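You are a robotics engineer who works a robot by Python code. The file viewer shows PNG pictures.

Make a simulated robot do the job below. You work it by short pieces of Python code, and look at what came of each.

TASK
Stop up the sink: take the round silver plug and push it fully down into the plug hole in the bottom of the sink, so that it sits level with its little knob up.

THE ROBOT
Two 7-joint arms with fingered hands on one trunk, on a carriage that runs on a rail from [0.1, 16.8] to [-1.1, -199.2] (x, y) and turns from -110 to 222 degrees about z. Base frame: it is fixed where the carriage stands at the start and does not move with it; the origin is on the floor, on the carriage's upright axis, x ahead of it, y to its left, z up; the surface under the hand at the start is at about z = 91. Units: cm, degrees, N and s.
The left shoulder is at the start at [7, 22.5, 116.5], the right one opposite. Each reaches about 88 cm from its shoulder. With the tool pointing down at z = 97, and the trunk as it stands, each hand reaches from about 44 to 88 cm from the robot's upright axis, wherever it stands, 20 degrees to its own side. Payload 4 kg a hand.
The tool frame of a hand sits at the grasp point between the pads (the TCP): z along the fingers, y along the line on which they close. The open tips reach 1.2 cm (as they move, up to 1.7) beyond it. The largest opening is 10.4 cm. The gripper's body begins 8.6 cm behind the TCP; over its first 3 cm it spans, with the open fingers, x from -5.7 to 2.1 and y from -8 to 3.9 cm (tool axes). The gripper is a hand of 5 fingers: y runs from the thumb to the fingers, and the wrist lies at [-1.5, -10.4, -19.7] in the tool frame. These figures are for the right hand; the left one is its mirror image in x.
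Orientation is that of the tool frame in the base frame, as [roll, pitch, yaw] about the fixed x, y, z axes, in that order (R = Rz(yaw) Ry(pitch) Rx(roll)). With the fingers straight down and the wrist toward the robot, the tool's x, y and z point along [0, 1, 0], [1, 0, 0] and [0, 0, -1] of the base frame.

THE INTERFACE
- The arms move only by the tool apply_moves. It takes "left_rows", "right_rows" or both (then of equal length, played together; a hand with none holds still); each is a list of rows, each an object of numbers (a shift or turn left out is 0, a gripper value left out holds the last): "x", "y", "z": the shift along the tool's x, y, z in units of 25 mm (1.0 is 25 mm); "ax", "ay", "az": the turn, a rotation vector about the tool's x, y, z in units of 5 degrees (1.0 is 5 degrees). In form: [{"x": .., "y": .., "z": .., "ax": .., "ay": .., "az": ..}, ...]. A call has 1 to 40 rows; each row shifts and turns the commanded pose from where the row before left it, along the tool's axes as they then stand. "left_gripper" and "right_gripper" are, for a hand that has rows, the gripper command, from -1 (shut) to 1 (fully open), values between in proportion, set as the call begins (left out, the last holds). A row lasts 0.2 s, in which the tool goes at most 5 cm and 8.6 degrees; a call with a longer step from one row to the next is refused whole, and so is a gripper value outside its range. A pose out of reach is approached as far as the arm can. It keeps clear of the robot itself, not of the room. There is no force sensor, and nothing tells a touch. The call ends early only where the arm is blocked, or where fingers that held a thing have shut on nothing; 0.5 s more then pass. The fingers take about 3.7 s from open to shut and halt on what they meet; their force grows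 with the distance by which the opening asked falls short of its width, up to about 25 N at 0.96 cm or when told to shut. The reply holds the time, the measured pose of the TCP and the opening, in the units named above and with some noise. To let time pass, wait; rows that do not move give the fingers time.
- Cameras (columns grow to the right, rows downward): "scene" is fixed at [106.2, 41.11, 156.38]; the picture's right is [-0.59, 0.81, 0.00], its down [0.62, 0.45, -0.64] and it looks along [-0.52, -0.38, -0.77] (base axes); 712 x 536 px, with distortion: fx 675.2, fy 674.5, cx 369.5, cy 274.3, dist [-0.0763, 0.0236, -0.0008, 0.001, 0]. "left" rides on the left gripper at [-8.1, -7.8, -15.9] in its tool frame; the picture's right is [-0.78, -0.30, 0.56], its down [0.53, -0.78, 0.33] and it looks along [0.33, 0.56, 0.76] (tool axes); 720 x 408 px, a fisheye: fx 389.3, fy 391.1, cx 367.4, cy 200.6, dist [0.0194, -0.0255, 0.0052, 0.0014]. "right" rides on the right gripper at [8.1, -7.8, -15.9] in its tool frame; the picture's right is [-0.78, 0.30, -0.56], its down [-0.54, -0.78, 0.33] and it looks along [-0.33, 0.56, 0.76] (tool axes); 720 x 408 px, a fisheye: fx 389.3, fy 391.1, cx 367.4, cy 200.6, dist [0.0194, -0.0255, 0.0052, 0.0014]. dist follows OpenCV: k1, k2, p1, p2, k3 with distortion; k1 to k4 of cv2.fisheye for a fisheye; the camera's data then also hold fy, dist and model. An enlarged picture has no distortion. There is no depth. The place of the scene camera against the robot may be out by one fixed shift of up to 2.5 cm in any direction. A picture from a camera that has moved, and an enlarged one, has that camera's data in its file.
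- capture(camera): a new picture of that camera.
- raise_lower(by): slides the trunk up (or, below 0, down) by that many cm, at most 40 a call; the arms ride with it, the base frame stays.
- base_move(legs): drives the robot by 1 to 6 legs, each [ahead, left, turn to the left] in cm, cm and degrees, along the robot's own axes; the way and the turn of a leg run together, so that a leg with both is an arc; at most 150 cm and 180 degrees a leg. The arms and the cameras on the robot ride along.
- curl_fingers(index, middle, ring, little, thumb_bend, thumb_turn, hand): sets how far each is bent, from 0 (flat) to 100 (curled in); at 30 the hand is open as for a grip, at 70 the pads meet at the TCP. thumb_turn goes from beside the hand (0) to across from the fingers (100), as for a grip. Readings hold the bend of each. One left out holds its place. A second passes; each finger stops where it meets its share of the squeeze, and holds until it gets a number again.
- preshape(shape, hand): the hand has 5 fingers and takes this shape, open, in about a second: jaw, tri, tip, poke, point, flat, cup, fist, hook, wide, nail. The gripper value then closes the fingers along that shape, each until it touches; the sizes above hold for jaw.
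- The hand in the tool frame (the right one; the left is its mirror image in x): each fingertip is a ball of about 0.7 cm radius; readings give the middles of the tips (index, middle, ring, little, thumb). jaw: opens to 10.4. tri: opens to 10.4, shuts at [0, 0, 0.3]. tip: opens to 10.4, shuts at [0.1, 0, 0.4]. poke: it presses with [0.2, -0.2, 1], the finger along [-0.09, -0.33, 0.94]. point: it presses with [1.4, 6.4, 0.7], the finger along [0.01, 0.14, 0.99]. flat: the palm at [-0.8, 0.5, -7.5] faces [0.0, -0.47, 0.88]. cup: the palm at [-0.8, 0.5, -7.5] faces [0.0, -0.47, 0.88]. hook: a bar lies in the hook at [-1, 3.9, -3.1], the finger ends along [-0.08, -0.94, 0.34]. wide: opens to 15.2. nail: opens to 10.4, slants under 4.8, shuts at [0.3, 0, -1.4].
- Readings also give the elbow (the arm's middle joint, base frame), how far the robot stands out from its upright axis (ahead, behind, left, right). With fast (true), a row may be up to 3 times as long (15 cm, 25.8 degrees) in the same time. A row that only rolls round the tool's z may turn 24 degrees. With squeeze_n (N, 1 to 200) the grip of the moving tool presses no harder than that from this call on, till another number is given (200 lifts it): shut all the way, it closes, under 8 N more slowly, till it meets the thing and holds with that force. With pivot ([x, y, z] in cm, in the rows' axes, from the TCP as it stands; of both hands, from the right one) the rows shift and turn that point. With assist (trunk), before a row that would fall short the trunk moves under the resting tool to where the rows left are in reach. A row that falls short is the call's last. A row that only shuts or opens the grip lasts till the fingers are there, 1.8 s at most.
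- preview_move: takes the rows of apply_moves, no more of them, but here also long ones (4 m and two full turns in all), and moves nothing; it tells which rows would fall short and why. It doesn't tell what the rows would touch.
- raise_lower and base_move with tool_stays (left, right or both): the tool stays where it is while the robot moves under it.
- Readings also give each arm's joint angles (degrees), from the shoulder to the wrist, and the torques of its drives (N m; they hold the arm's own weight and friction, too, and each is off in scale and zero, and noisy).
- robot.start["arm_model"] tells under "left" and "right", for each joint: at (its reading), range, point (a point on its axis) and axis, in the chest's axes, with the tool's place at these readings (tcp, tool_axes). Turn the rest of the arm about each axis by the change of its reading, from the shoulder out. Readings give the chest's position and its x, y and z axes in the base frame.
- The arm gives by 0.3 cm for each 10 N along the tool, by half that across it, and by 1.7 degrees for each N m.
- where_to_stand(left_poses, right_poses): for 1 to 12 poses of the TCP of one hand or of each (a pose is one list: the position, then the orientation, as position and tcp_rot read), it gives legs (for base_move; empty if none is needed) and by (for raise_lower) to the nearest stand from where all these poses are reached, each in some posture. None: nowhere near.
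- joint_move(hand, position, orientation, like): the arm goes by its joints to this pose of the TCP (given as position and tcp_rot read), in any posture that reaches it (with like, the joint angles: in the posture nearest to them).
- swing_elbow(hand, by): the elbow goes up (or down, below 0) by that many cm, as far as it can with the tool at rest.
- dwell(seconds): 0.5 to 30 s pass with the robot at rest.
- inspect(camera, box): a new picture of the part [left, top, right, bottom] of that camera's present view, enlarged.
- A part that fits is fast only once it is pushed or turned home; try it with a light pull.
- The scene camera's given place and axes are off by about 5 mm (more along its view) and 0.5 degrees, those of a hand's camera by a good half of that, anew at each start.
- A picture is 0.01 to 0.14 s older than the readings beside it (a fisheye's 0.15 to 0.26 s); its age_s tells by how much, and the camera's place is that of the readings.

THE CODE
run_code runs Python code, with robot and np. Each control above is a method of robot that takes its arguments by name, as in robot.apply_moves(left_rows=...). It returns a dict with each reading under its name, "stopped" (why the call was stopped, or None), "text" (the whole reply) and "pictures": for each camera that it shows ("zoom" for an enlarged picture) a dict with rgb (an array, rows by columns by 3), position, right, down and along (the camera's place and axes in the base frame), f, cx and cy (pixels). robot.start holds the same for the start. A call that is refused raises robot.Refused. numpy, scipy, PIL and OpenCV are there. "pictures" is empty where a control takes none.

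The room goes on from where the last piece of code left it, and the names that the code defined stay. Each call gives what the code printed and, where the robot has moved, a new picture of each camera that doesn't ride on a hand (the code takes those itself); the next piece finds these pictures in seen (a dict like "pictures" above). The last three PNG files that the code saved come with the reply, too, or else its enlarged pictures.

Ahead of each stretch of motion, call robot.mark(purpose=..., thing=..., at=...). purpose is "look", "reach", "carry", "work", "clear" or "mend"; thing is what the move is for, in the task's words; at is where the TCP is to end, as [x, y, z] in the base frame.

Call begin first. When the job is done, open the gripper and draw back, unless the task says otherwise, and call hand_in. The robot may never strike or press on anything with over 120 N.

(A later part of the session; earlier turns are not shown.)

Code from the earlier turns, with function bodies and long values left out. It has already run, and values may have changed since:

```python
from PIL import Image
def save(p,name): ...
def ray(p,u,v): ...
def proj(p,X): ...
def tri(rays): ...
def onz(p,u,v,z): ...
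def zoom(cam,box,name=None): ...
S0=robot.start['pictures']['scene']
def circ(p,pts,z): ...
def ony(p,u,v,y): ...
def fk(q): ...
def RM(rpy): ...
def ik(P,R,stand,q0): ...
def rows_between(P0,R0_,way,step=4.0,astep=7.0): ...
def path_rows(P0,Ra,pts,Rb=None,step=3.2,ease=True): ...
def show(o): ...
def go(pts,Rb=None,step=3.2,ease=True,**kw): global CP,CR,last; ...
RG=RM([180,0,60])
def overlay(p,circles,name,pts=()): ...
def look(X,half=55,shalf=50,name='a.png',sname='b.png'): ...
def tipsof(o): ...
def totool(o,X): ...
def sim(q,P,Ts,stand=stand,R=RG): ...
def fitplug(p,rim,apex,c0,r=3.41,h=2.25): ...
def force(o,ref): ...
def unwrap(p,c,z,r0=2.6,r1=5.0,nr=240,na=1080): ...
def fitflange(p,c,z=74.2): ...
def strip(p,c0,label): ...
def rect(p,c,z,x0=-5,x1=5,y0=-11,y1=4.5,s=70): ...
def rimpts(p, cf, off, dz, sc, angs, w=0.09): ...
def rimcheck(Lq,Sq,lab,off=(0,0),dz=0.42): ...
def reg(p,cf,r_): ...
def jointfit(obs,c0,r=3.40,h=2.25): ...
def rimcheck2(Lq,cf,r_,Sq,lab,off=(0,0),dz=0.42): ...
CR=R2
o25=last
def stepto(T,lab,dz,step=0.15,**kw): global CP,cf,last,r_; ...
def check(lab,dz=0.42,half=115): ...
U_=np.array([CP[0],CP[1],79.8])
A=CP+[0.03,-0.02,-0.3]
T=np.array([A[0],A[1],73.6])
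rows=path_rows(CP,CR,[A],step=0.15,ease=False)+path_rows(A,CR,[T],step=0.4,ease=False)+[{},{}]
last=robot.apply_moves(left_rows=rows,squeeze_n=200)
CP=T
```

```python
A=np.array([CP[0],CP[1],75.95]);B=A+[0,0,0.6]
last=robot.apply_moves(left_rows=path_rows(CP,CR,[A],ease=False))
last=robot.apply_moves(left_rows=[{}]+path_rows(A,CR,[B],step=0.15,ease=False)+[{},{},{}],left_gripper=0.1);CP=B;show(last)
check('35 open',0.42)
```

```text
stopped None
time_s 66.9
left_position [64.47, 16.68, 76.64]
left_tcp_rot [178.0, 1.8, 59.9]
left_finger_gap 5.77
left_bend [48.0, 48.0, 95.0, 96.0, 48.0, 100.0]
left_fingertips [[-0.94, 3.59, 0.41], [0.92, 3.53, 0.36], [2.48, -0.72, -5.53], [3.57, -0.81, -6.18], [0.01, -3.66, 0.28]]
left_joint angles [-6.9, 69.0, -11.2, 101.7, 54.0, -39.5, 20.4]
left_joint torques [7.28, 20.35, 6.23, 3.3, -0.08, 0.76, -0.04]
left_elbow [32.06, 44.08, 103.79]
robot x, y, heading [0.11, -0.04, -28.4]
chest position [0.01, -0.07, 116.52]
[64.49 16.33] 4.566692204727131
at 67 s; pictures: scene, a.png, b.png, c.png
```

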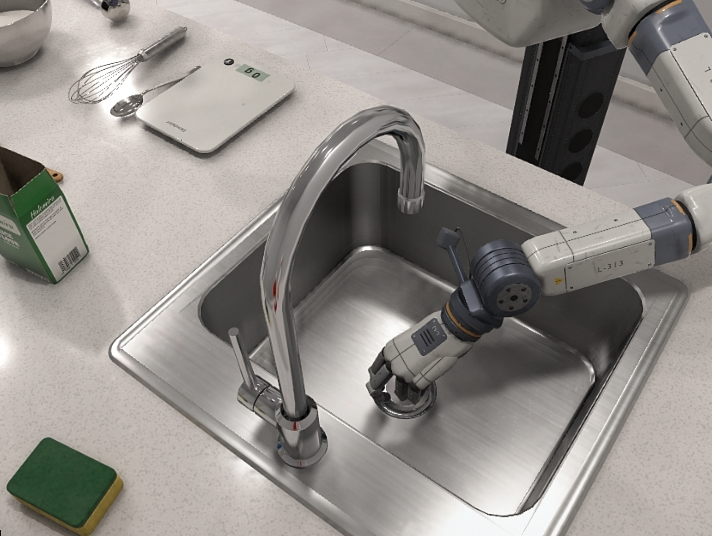

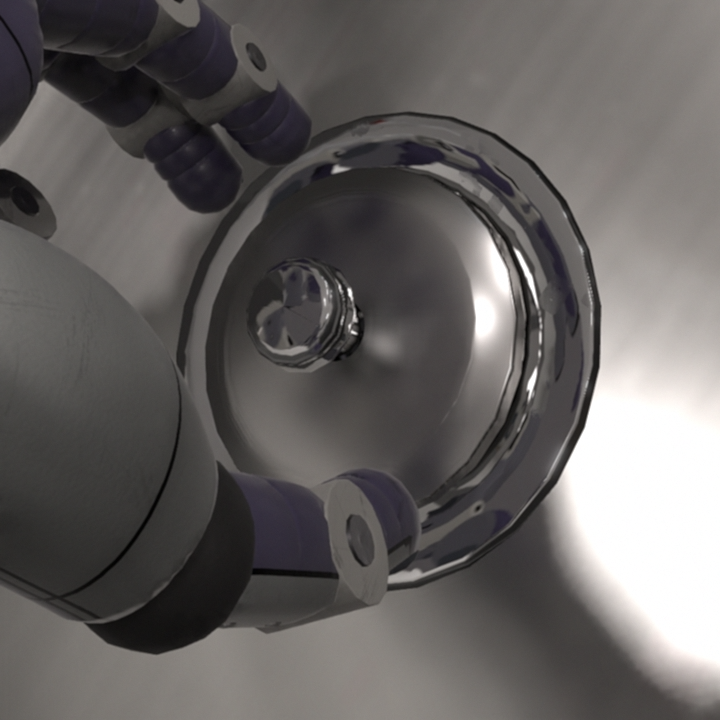

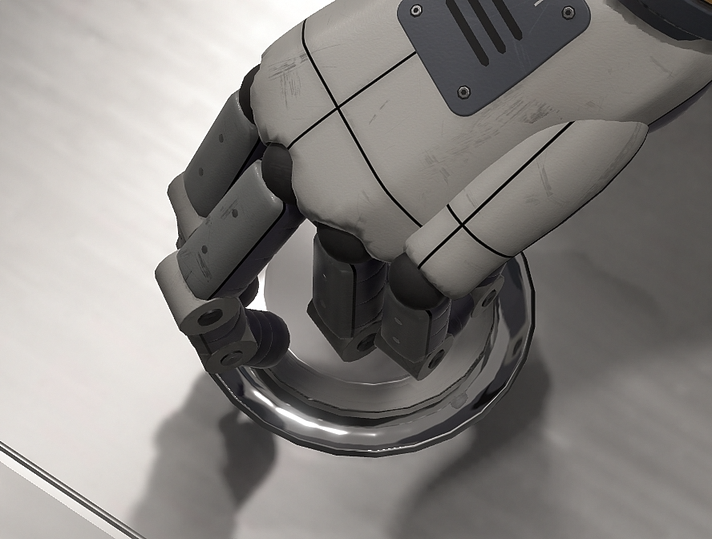

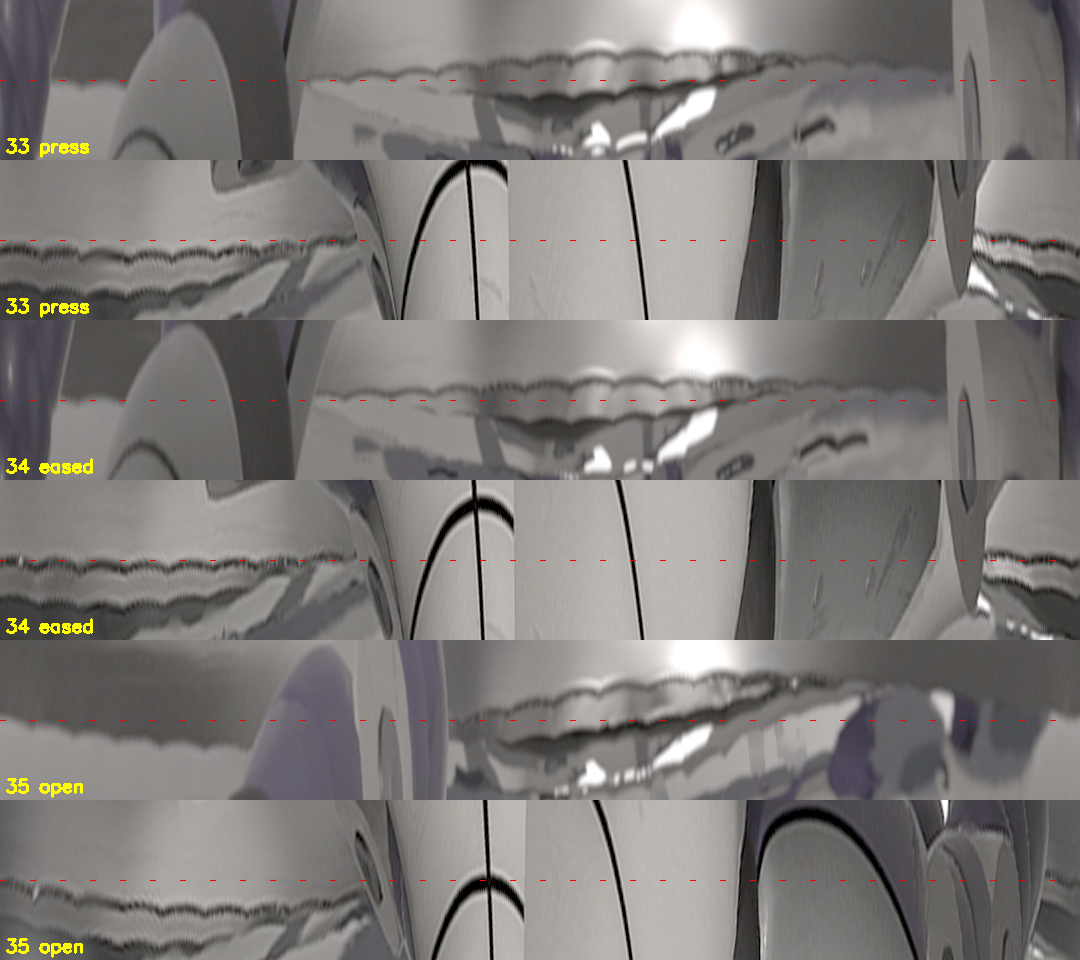

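```python
last=robot.dwell(seconds=1.0);print(last['time_s'])
check('36 wait',0.42)
```

```text
67.9
[64.49 16.33] 4.569802780287311
at 68 s; pictures: scene, a.png, b.png, c.png
```

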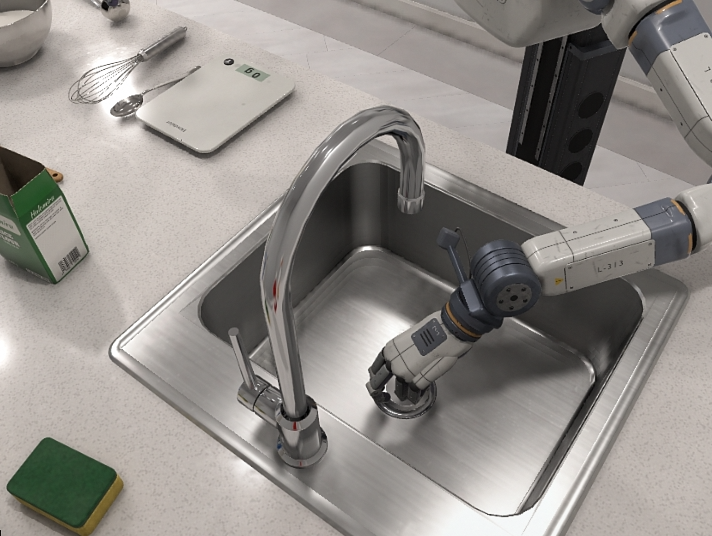

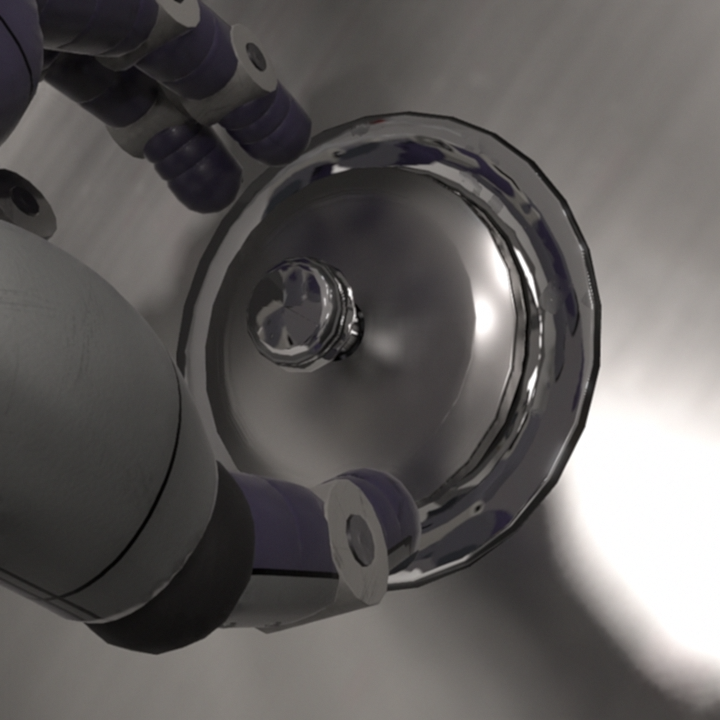

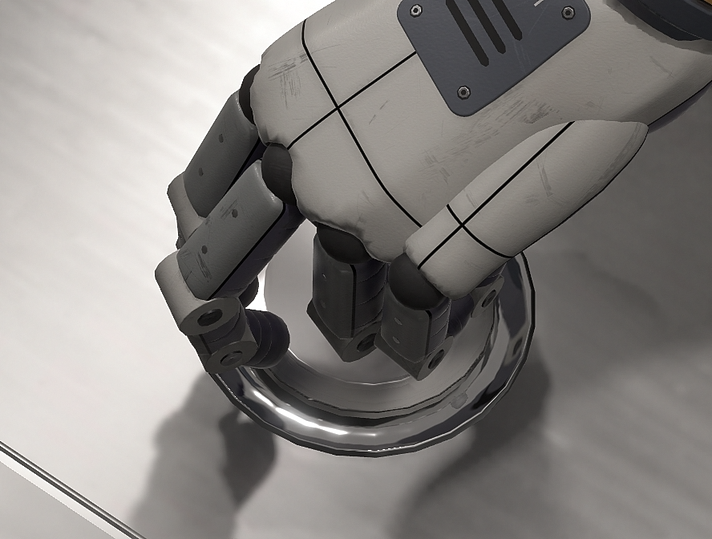

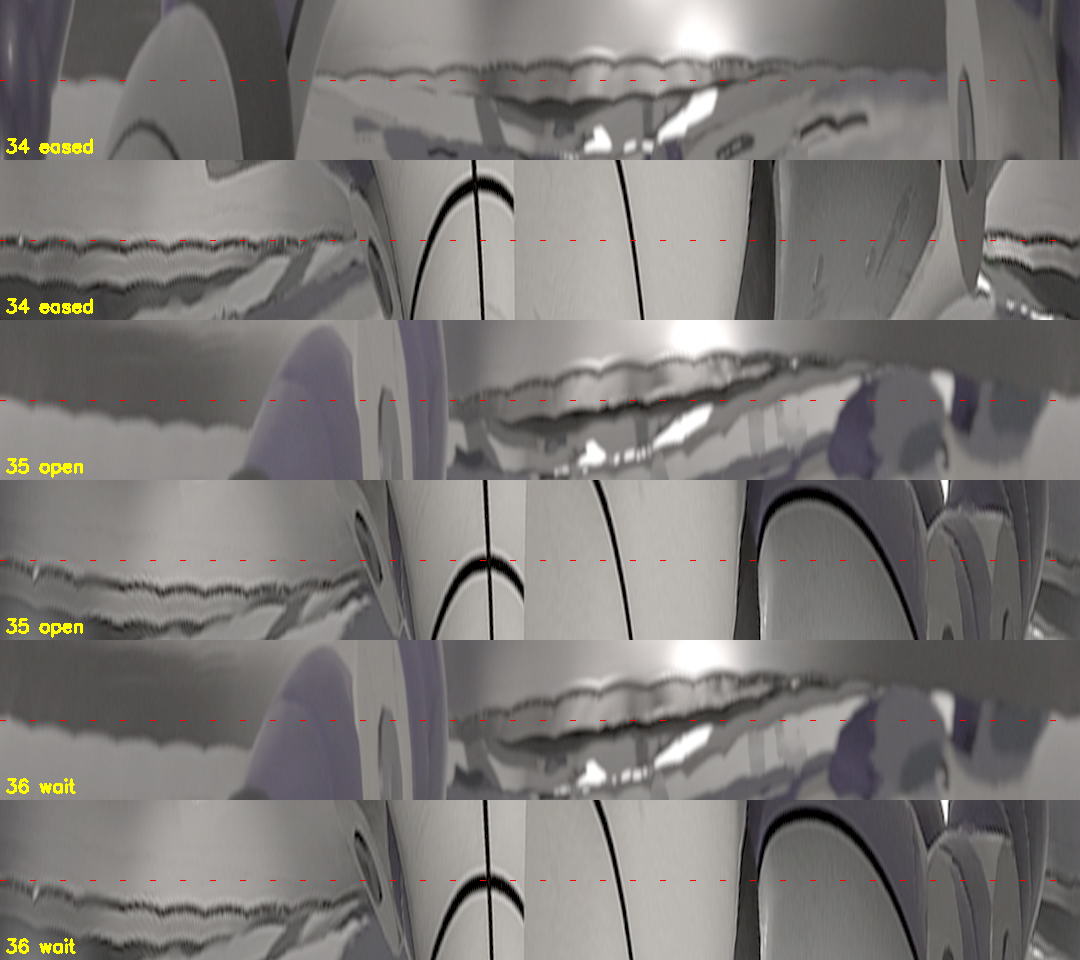

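```python
last=robot.dwell(seconds=6.0);print(last['time_s'])
check('37 wait',0.42)
```

```text
73.9
[64.49 16.33] 4.5709288980017275
at 74 s; pictures: scene, a.png, b.png, c.png
```

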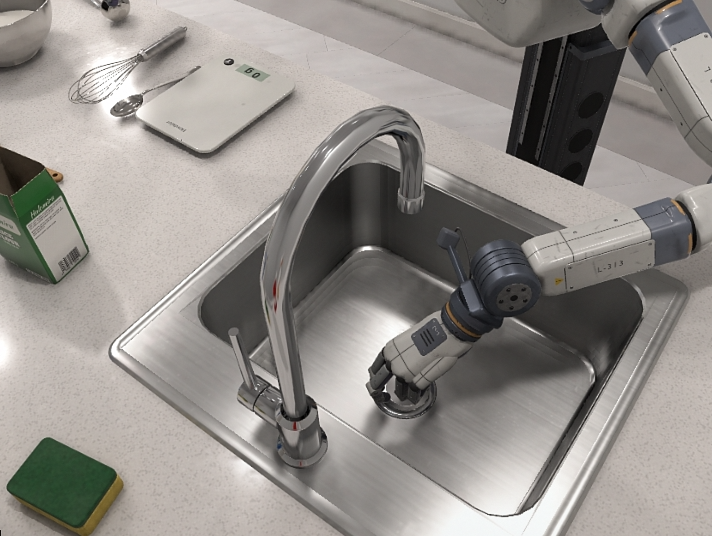

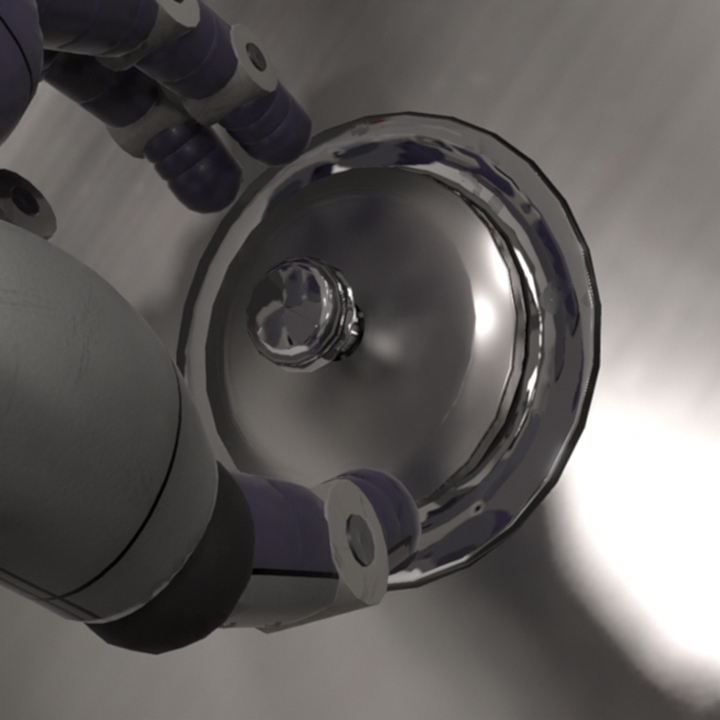

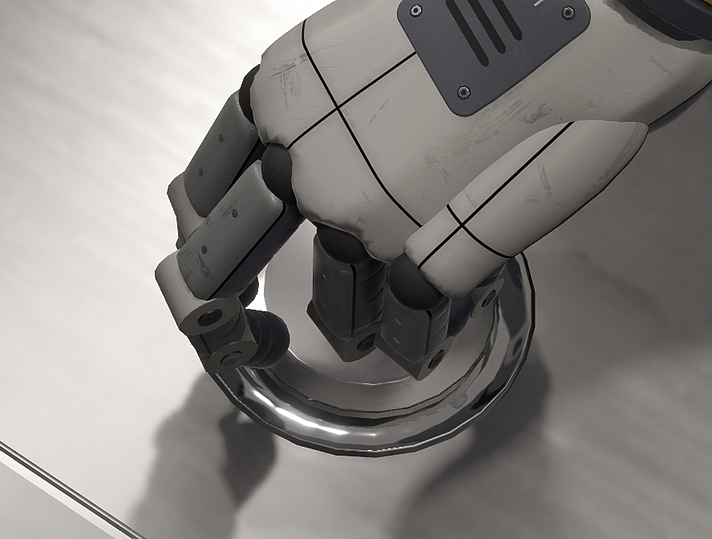

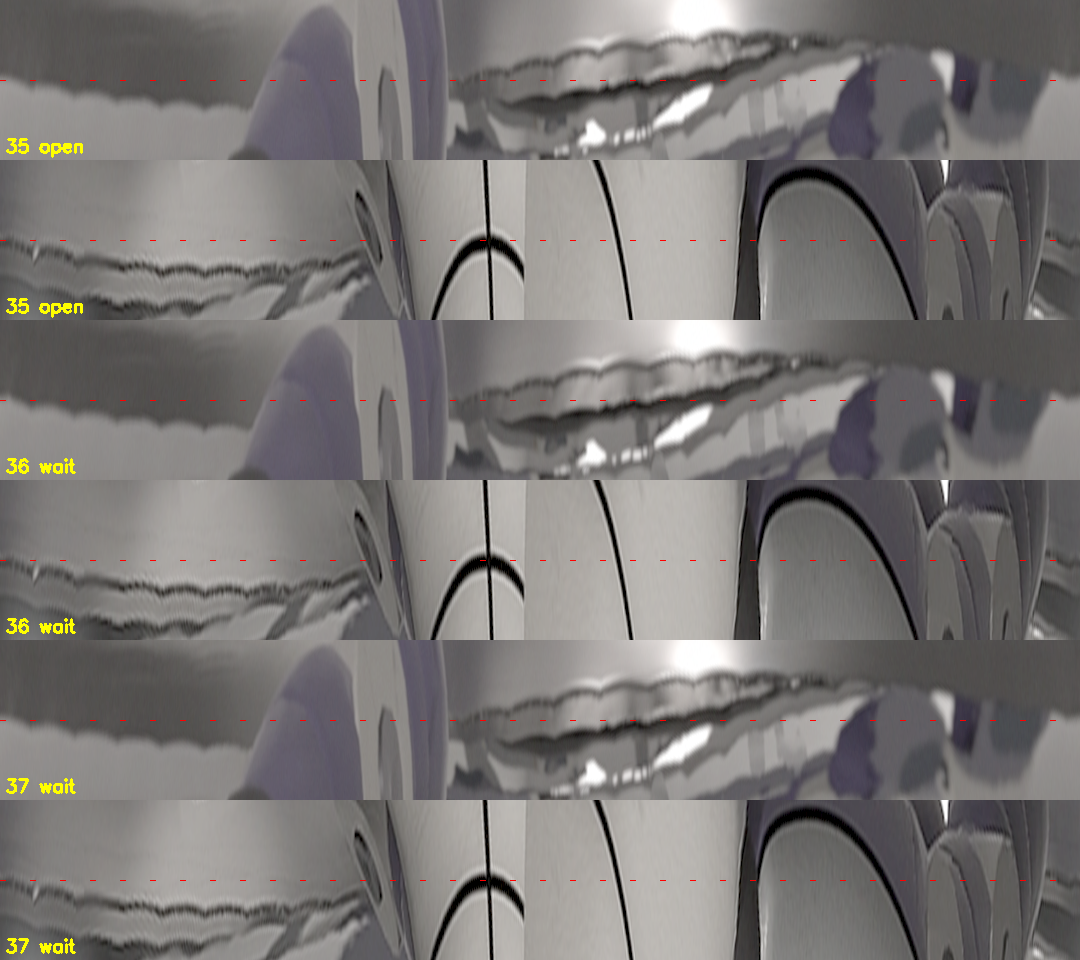

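```python
robot.mark(purpose='mend',thing='round silver plug, centre it in the plug hole',at=[64.45,16.6,76.3])
T=CP+[0,0,-0.25]
last=robot.apply_moves(left_rows=path_rows(CP,CR,[T],step=0.07,ease=False),left_gripper=-0.5,squeeze_n=10);CP=T
last=robot.apply_moves(left_rows=[{}],left_gripper=-1,squeeze_n=3);show(last);print('F',force(last,o25))
check('38 pinch',0.42)
```

```text
stopped None
time_s 76.9
left_position [64.37, 16.59, 76.41]
left_tcp_rot [178.0, 1.8, 59.9]
left_finger_gap 1.33
left_bend [64.0, 65.0, 97.0, 98.0, 65.0, 100.0]
left_fingertips [[-0.74, 1.4, 0.36], [0.88, 1.39, 0.43], [2.44, -0.66, -5.94], [3.61, -0.79, -6.48], [-0.02, -1.46, 0.34]]
left_joint angles [-6.9, 68.7, -11.4, 101.7, 53.6, -39.4, 20.4]
left_joint torques [7.47, 20.14, 6.65, 3.51, -0.09, 0.7, -0.07]
left_elbow [32.06, 43.92, 103.65]
robot x, y, heading [0.11, -0.04, -28.4]
chest position [0.02, -0.07, 116.52]
F [ 2.54 -2.44 -2.27]
[64.56 16.53] 4.599488576174946
at 77 s; pictures: scene, a.png, b.png, c.png
```

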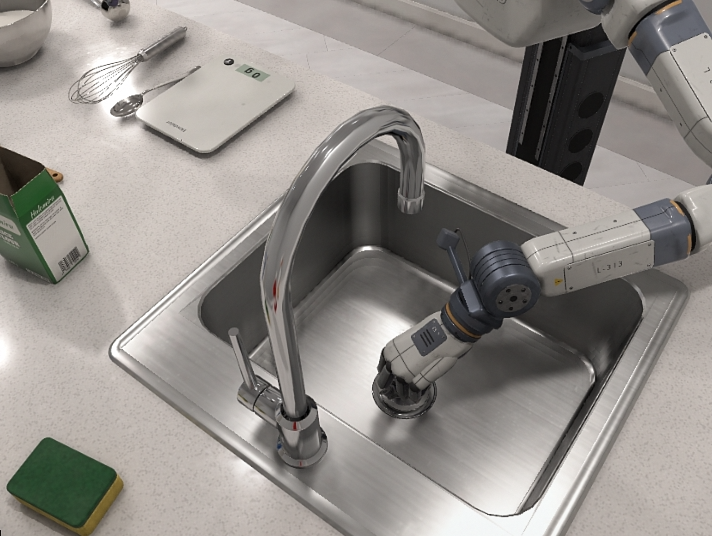

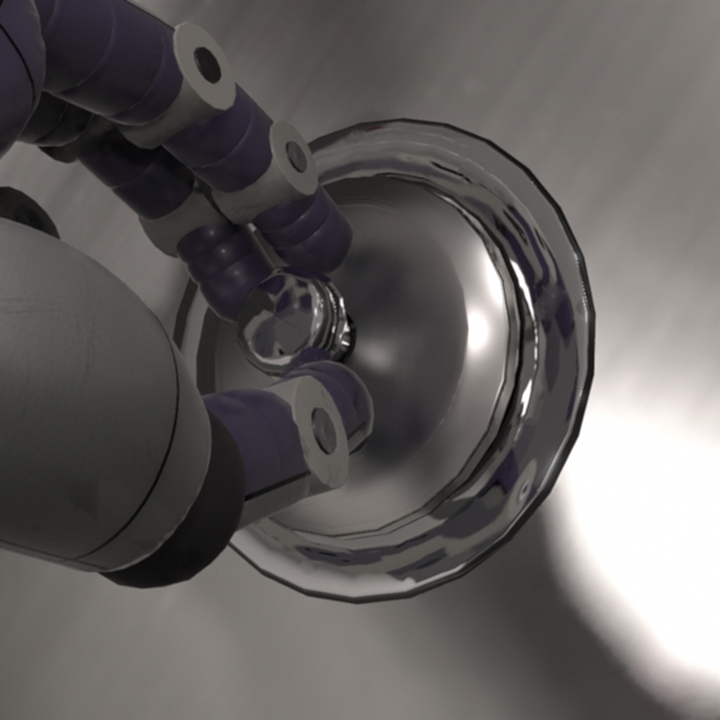

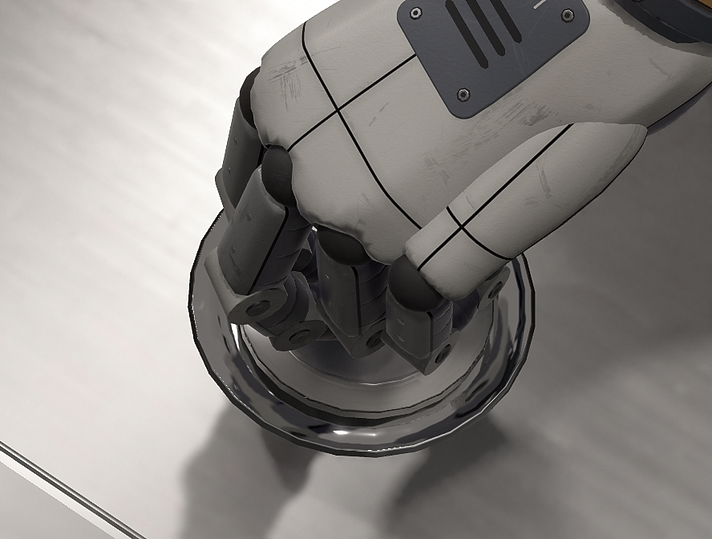

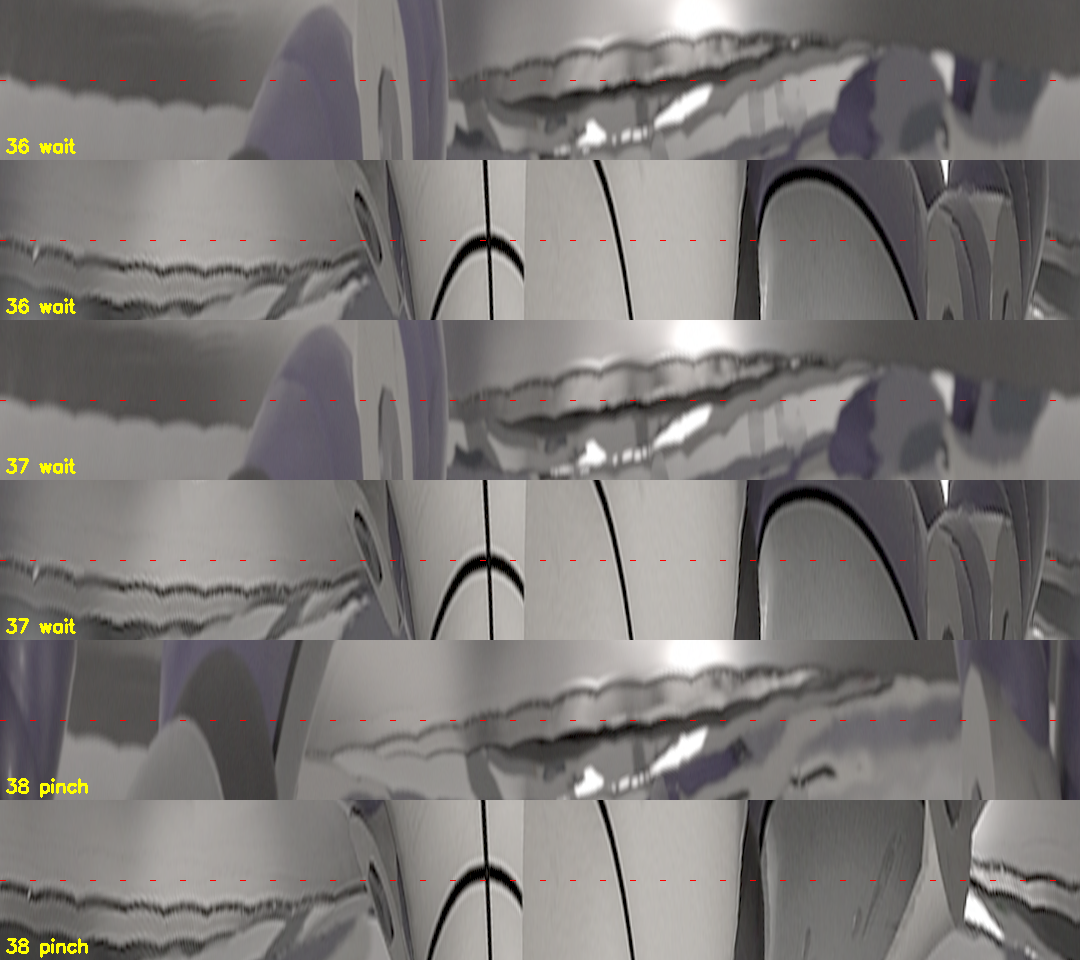

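```python
stepto(CP+[-0.04,-0.2,-0.04],'39 slide',0.42,step=0.08)
```

```text
stopped None
time_s 77.9
left_position [64.31, 16.4, 76.29]
left_tcp_rot [178.0, 1.8, 59.9]
left_finger_gap 1.3
left_bend [65.0, 65.0, 98.0, 99.0, 65.0, 100.0]
left_fingertips [[-0.86, 1.38, 0.33], [0.88, 1.39, 0.43], [2.5, -0.61, -6.06], [3.63, -0.75, -6.58], [-0.02, -1.46, 0.34]]
left_joint angles [-6.5, 68.3, -11.6, 101.7, 53.3, -39.8, 20.5]
left_joint torques [6.83, 20.57, 6.4, 4.18, 0.06, 0.82, 0.07]
left_elbow [31.75, 43.87, 103.53]
robot x, y, heading [0.11, -0.04, -28.4]
chest position [0.02, -0.07, 116.52]
cmd [64.43 16.47 76.26] F [-1.   -1.16  0.21]
[64.64 16.26] 4.609235404817665
at 78 s; pictures: scene, a.png, b.png, c.png
```

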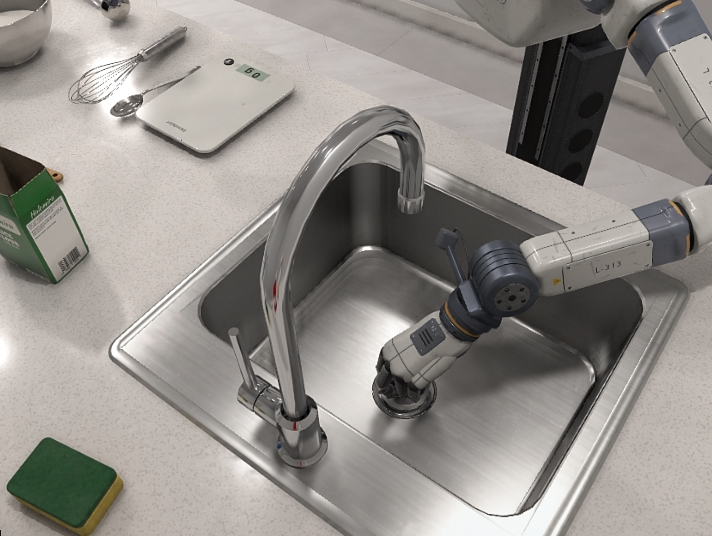

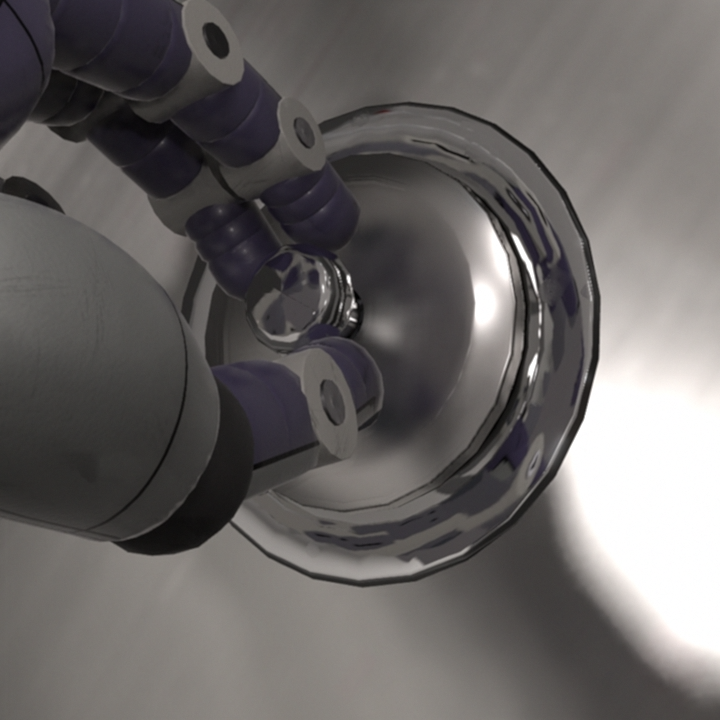

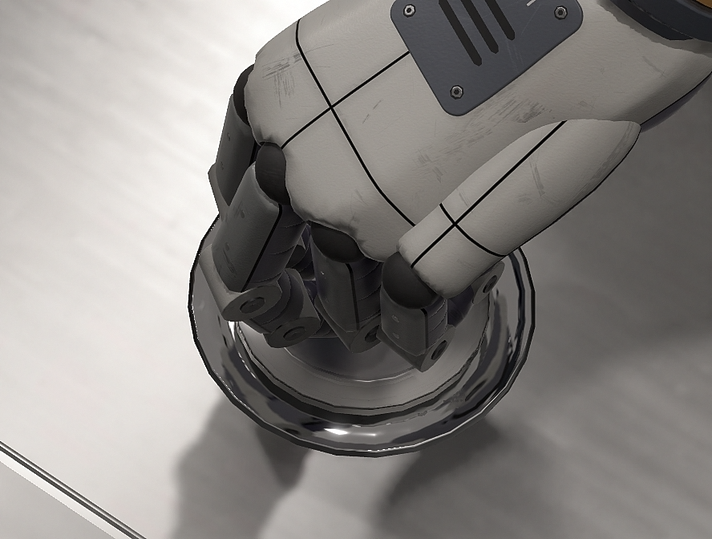

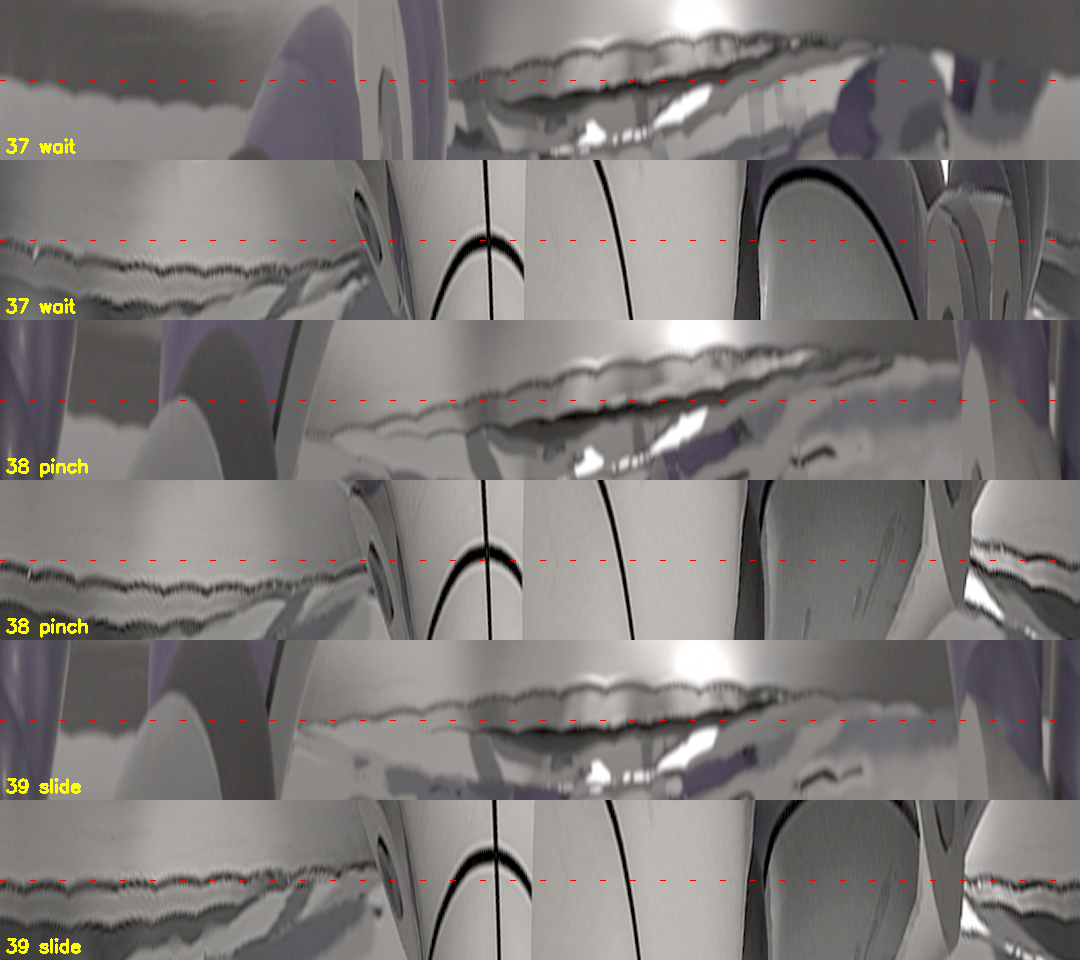

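```python
T=CP+[-0.05,-0.01,-0.1]
last=robot.apply_moves(left_rows=path_rows(CP,CR,[T],step=0.06,ease=False));CP=T
robot.mark(purpose='clear',thing='round silver plug',at=[63,28,99])
B=CP+[0,0,0.6]
last=robot.apply_moves(left_rows=[{},{}]+path_rows(CP,CR,[B],step=0.15,ease=False)+[{},{}],left_gripper=0.1);CP=B;show(last)
check('40 open',0.42)
```

```text
stopped None
time_s 81.3
left_position [64.33, 16.34, 76.94]
left_tcp_rot [178.0, 1.8, 59.9]
left_finger_gap 5.65
left_bend [48.0, 48.0, 95.0, 96.0, 48.0, 100.0]
left_fingertips [[-0.89, 3.59, 0.36], [0.95, 3.59, 0.4], [2.49, -0.75, -5.66], [3.63, -0.81, -6.12], [0.02, -3.69, 0.16]]
left_joint angles [-6.4, 68.8, -11.3, 102.2, 53.7, -40.2, 20.8]
left_joint torques [7.59, 21.04, 6.28, 3.62, -0.06, 0.68, -0.02]
left_elbow [32.2, 44.09, 103.67]
robot x, y, heading [0.11, -0.04, -28.4]
chest position [0.02, -0.07, 116.52]
[64.64 16.33] 4.596340976562638
at 81 s; pictures: scene, a.png, b.png, c.png
```

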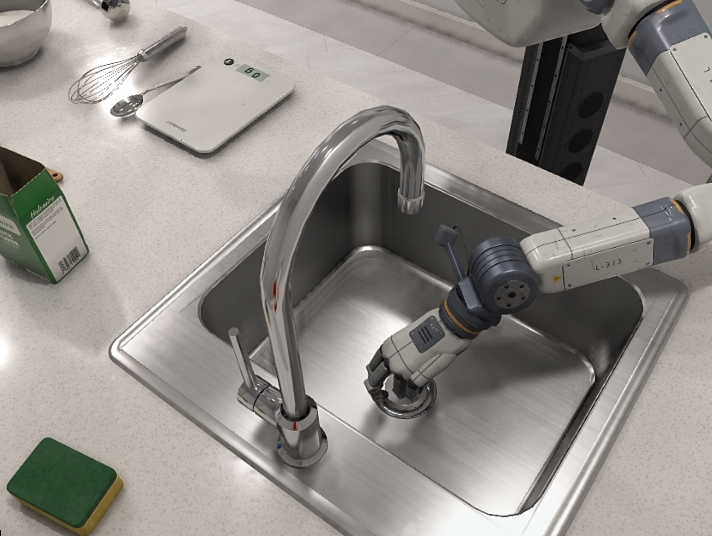

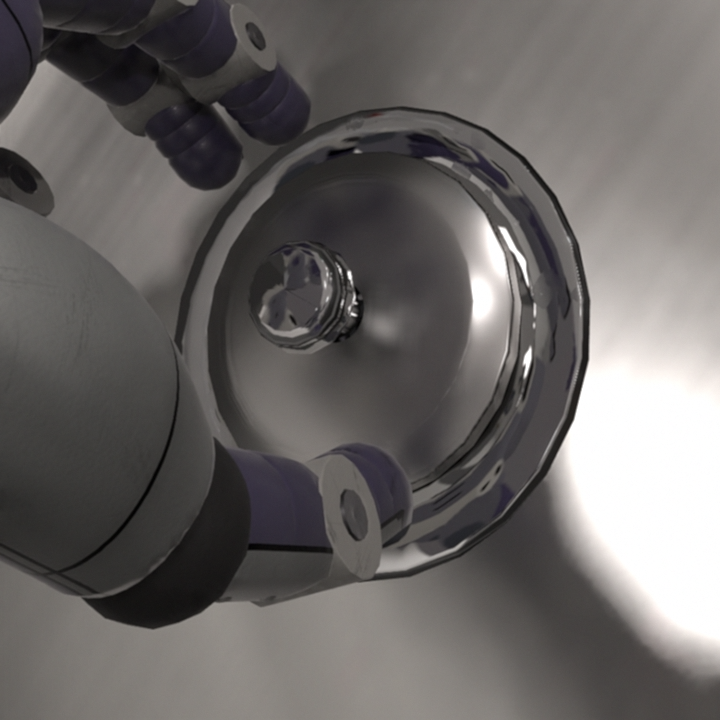

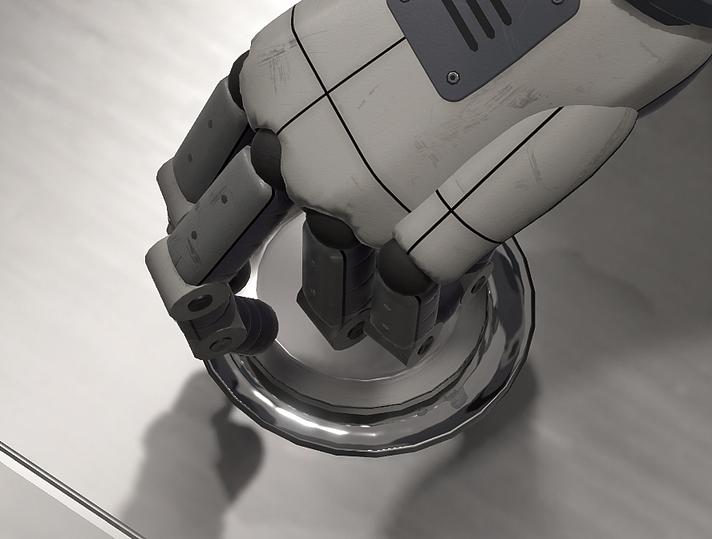

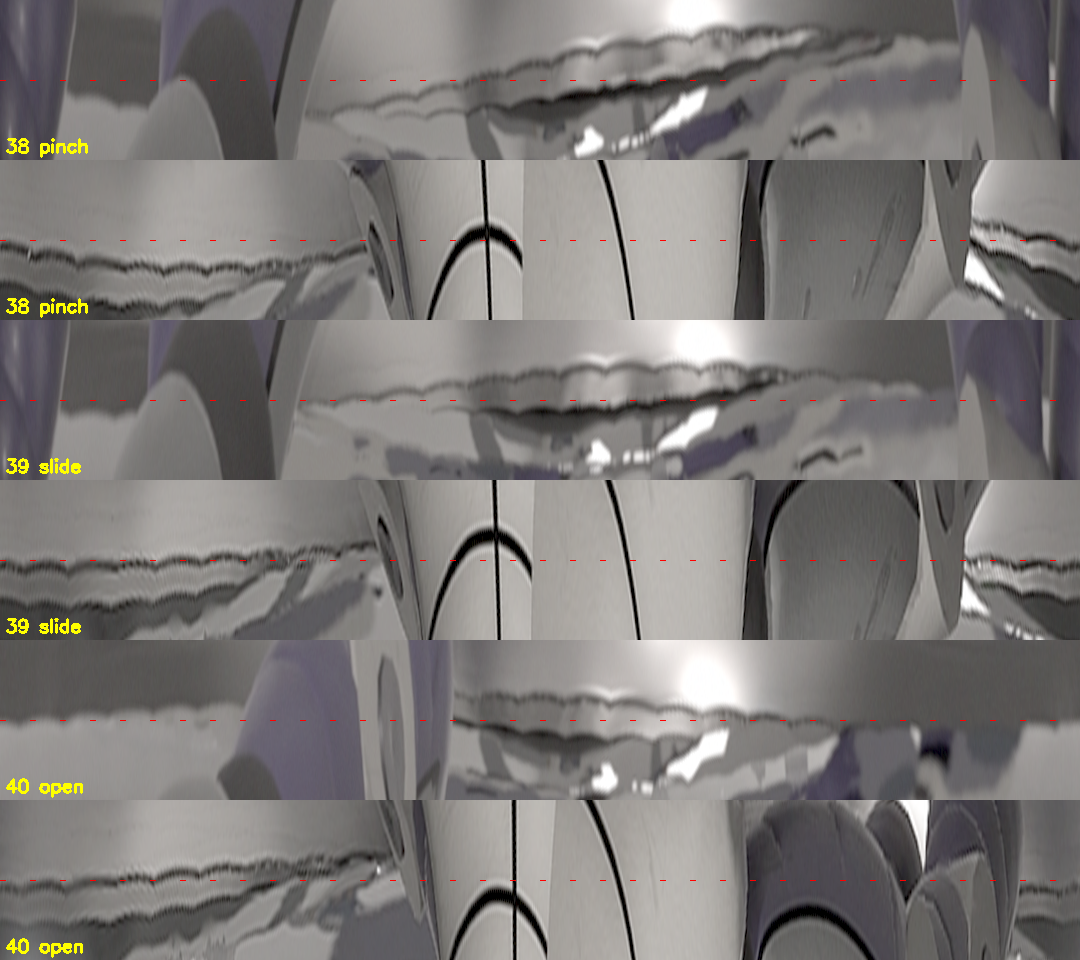

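```python
robot.mark(purpose='clear',thing='round silver plug',at=[63,28,99])
A=CP+[0,0,2.4];T=np.array([63,28,99.])
rows=path_rows(CP,CR,[A],step=0.8,ease=False)+path_rows(A,CR,[[64.4,17.2,82.5],[64.2,22,90],T],RG,step=2.6)+[{}]
last=robot.apply_moves(left_rows=rows,left_gripper=1.0);CP=T;CR=RG;show(last)
check('41 clear',0.42,half=55)
```

```text
stopped None
time_s 84.7
left_position [62.87, 27.98, 98.95]
left_tcp_rot [-180.0, 0.0, 60.1]
left_finger_gap 10.3
left_bend [31.0, 30.0, 95.0, 96.0, 30.0, 97.0]
left_fingertips [[-0.88, 5.76, 0.31], [0.88, 5.94, 0.43], [2.49, -0.75, -5.66], [3.63, -0.81, -6.12], [-0.04, -5.98, 0.2]]
left_joint angles [-32.8, 68.8, 53.6, 108.4, 78.5, -76.0, -0.6]
left_joint torques [3.41, 20.77, 5.86, 1.8, 0.03, 0.66, 0.04]
left_elbow [27.95, 47.33, 106.92]
robot x, y, heading [0.11, -0.04, -28.4]
chest position [0.02, -0.07, 116.5]
[64.41 16.63] 4.603472925490504
at 85 s; pictures: scene, a.png, b.png, c.png
```

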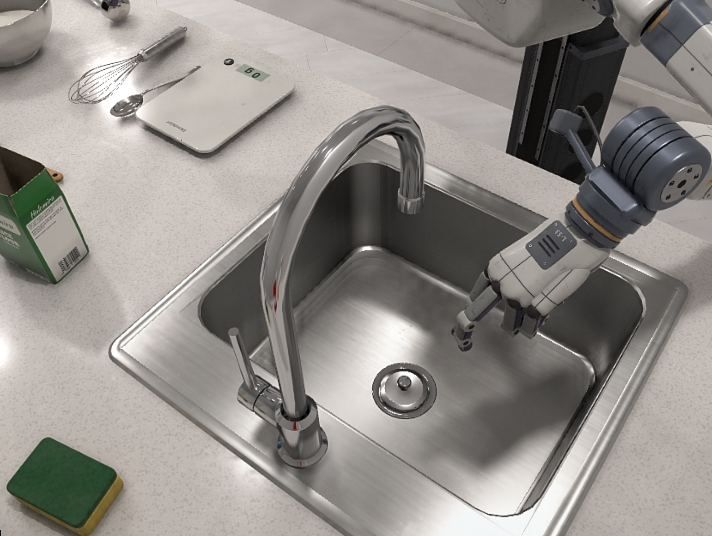

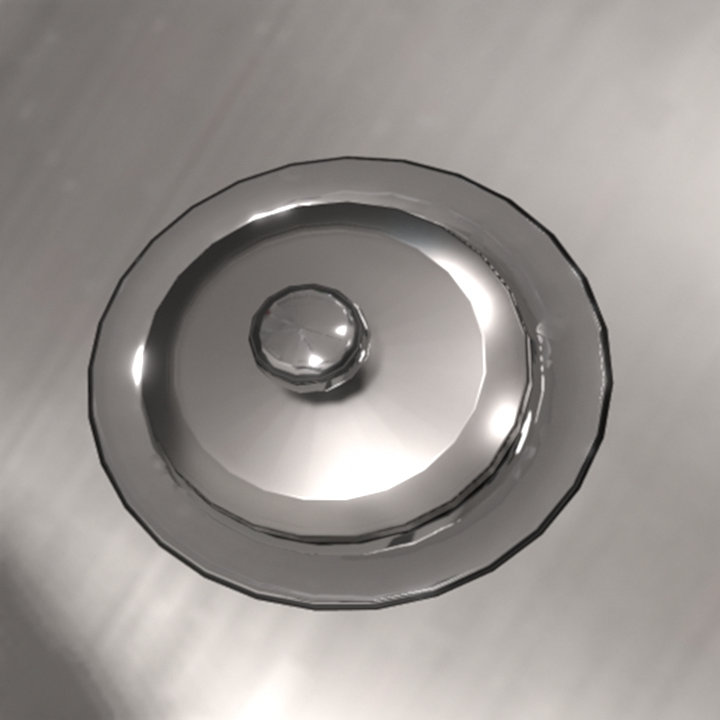

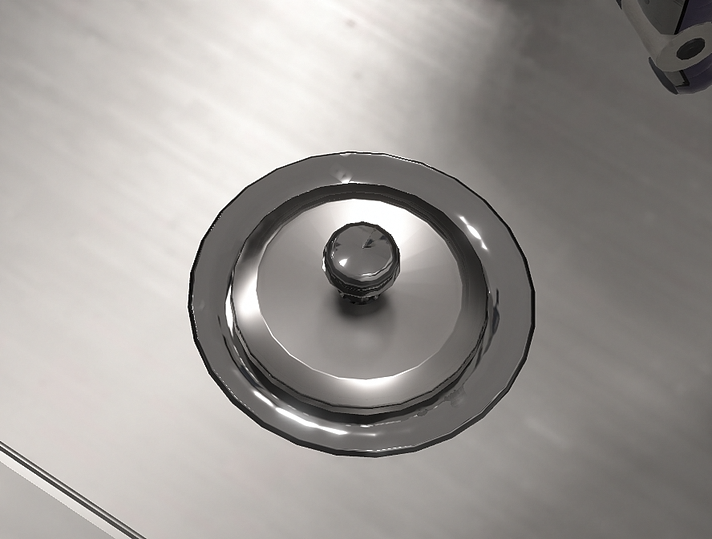

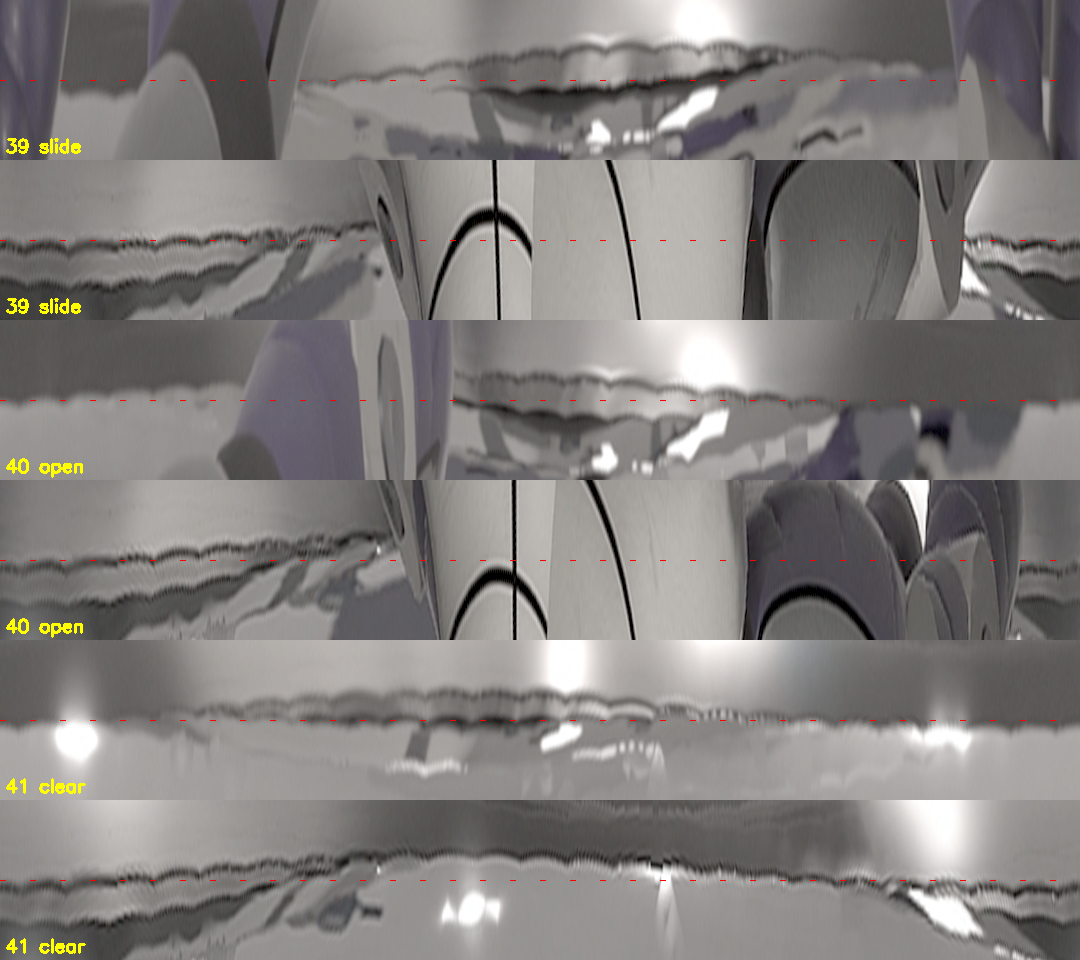

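```python
last=robot.dwell(seconds=4.0)
check('42 final',0.42,half=55)
Sn=robot.capture(camera='scene')['pictures']['scene']
Image.fromarray(np.hstack([S0['rgb'],Sn['rgb']])).save('a.png')
```

```text
[64.52 16.34] 4.588016535639571
at 89 s; pictures: scene, b.png, c.png, a.png
```

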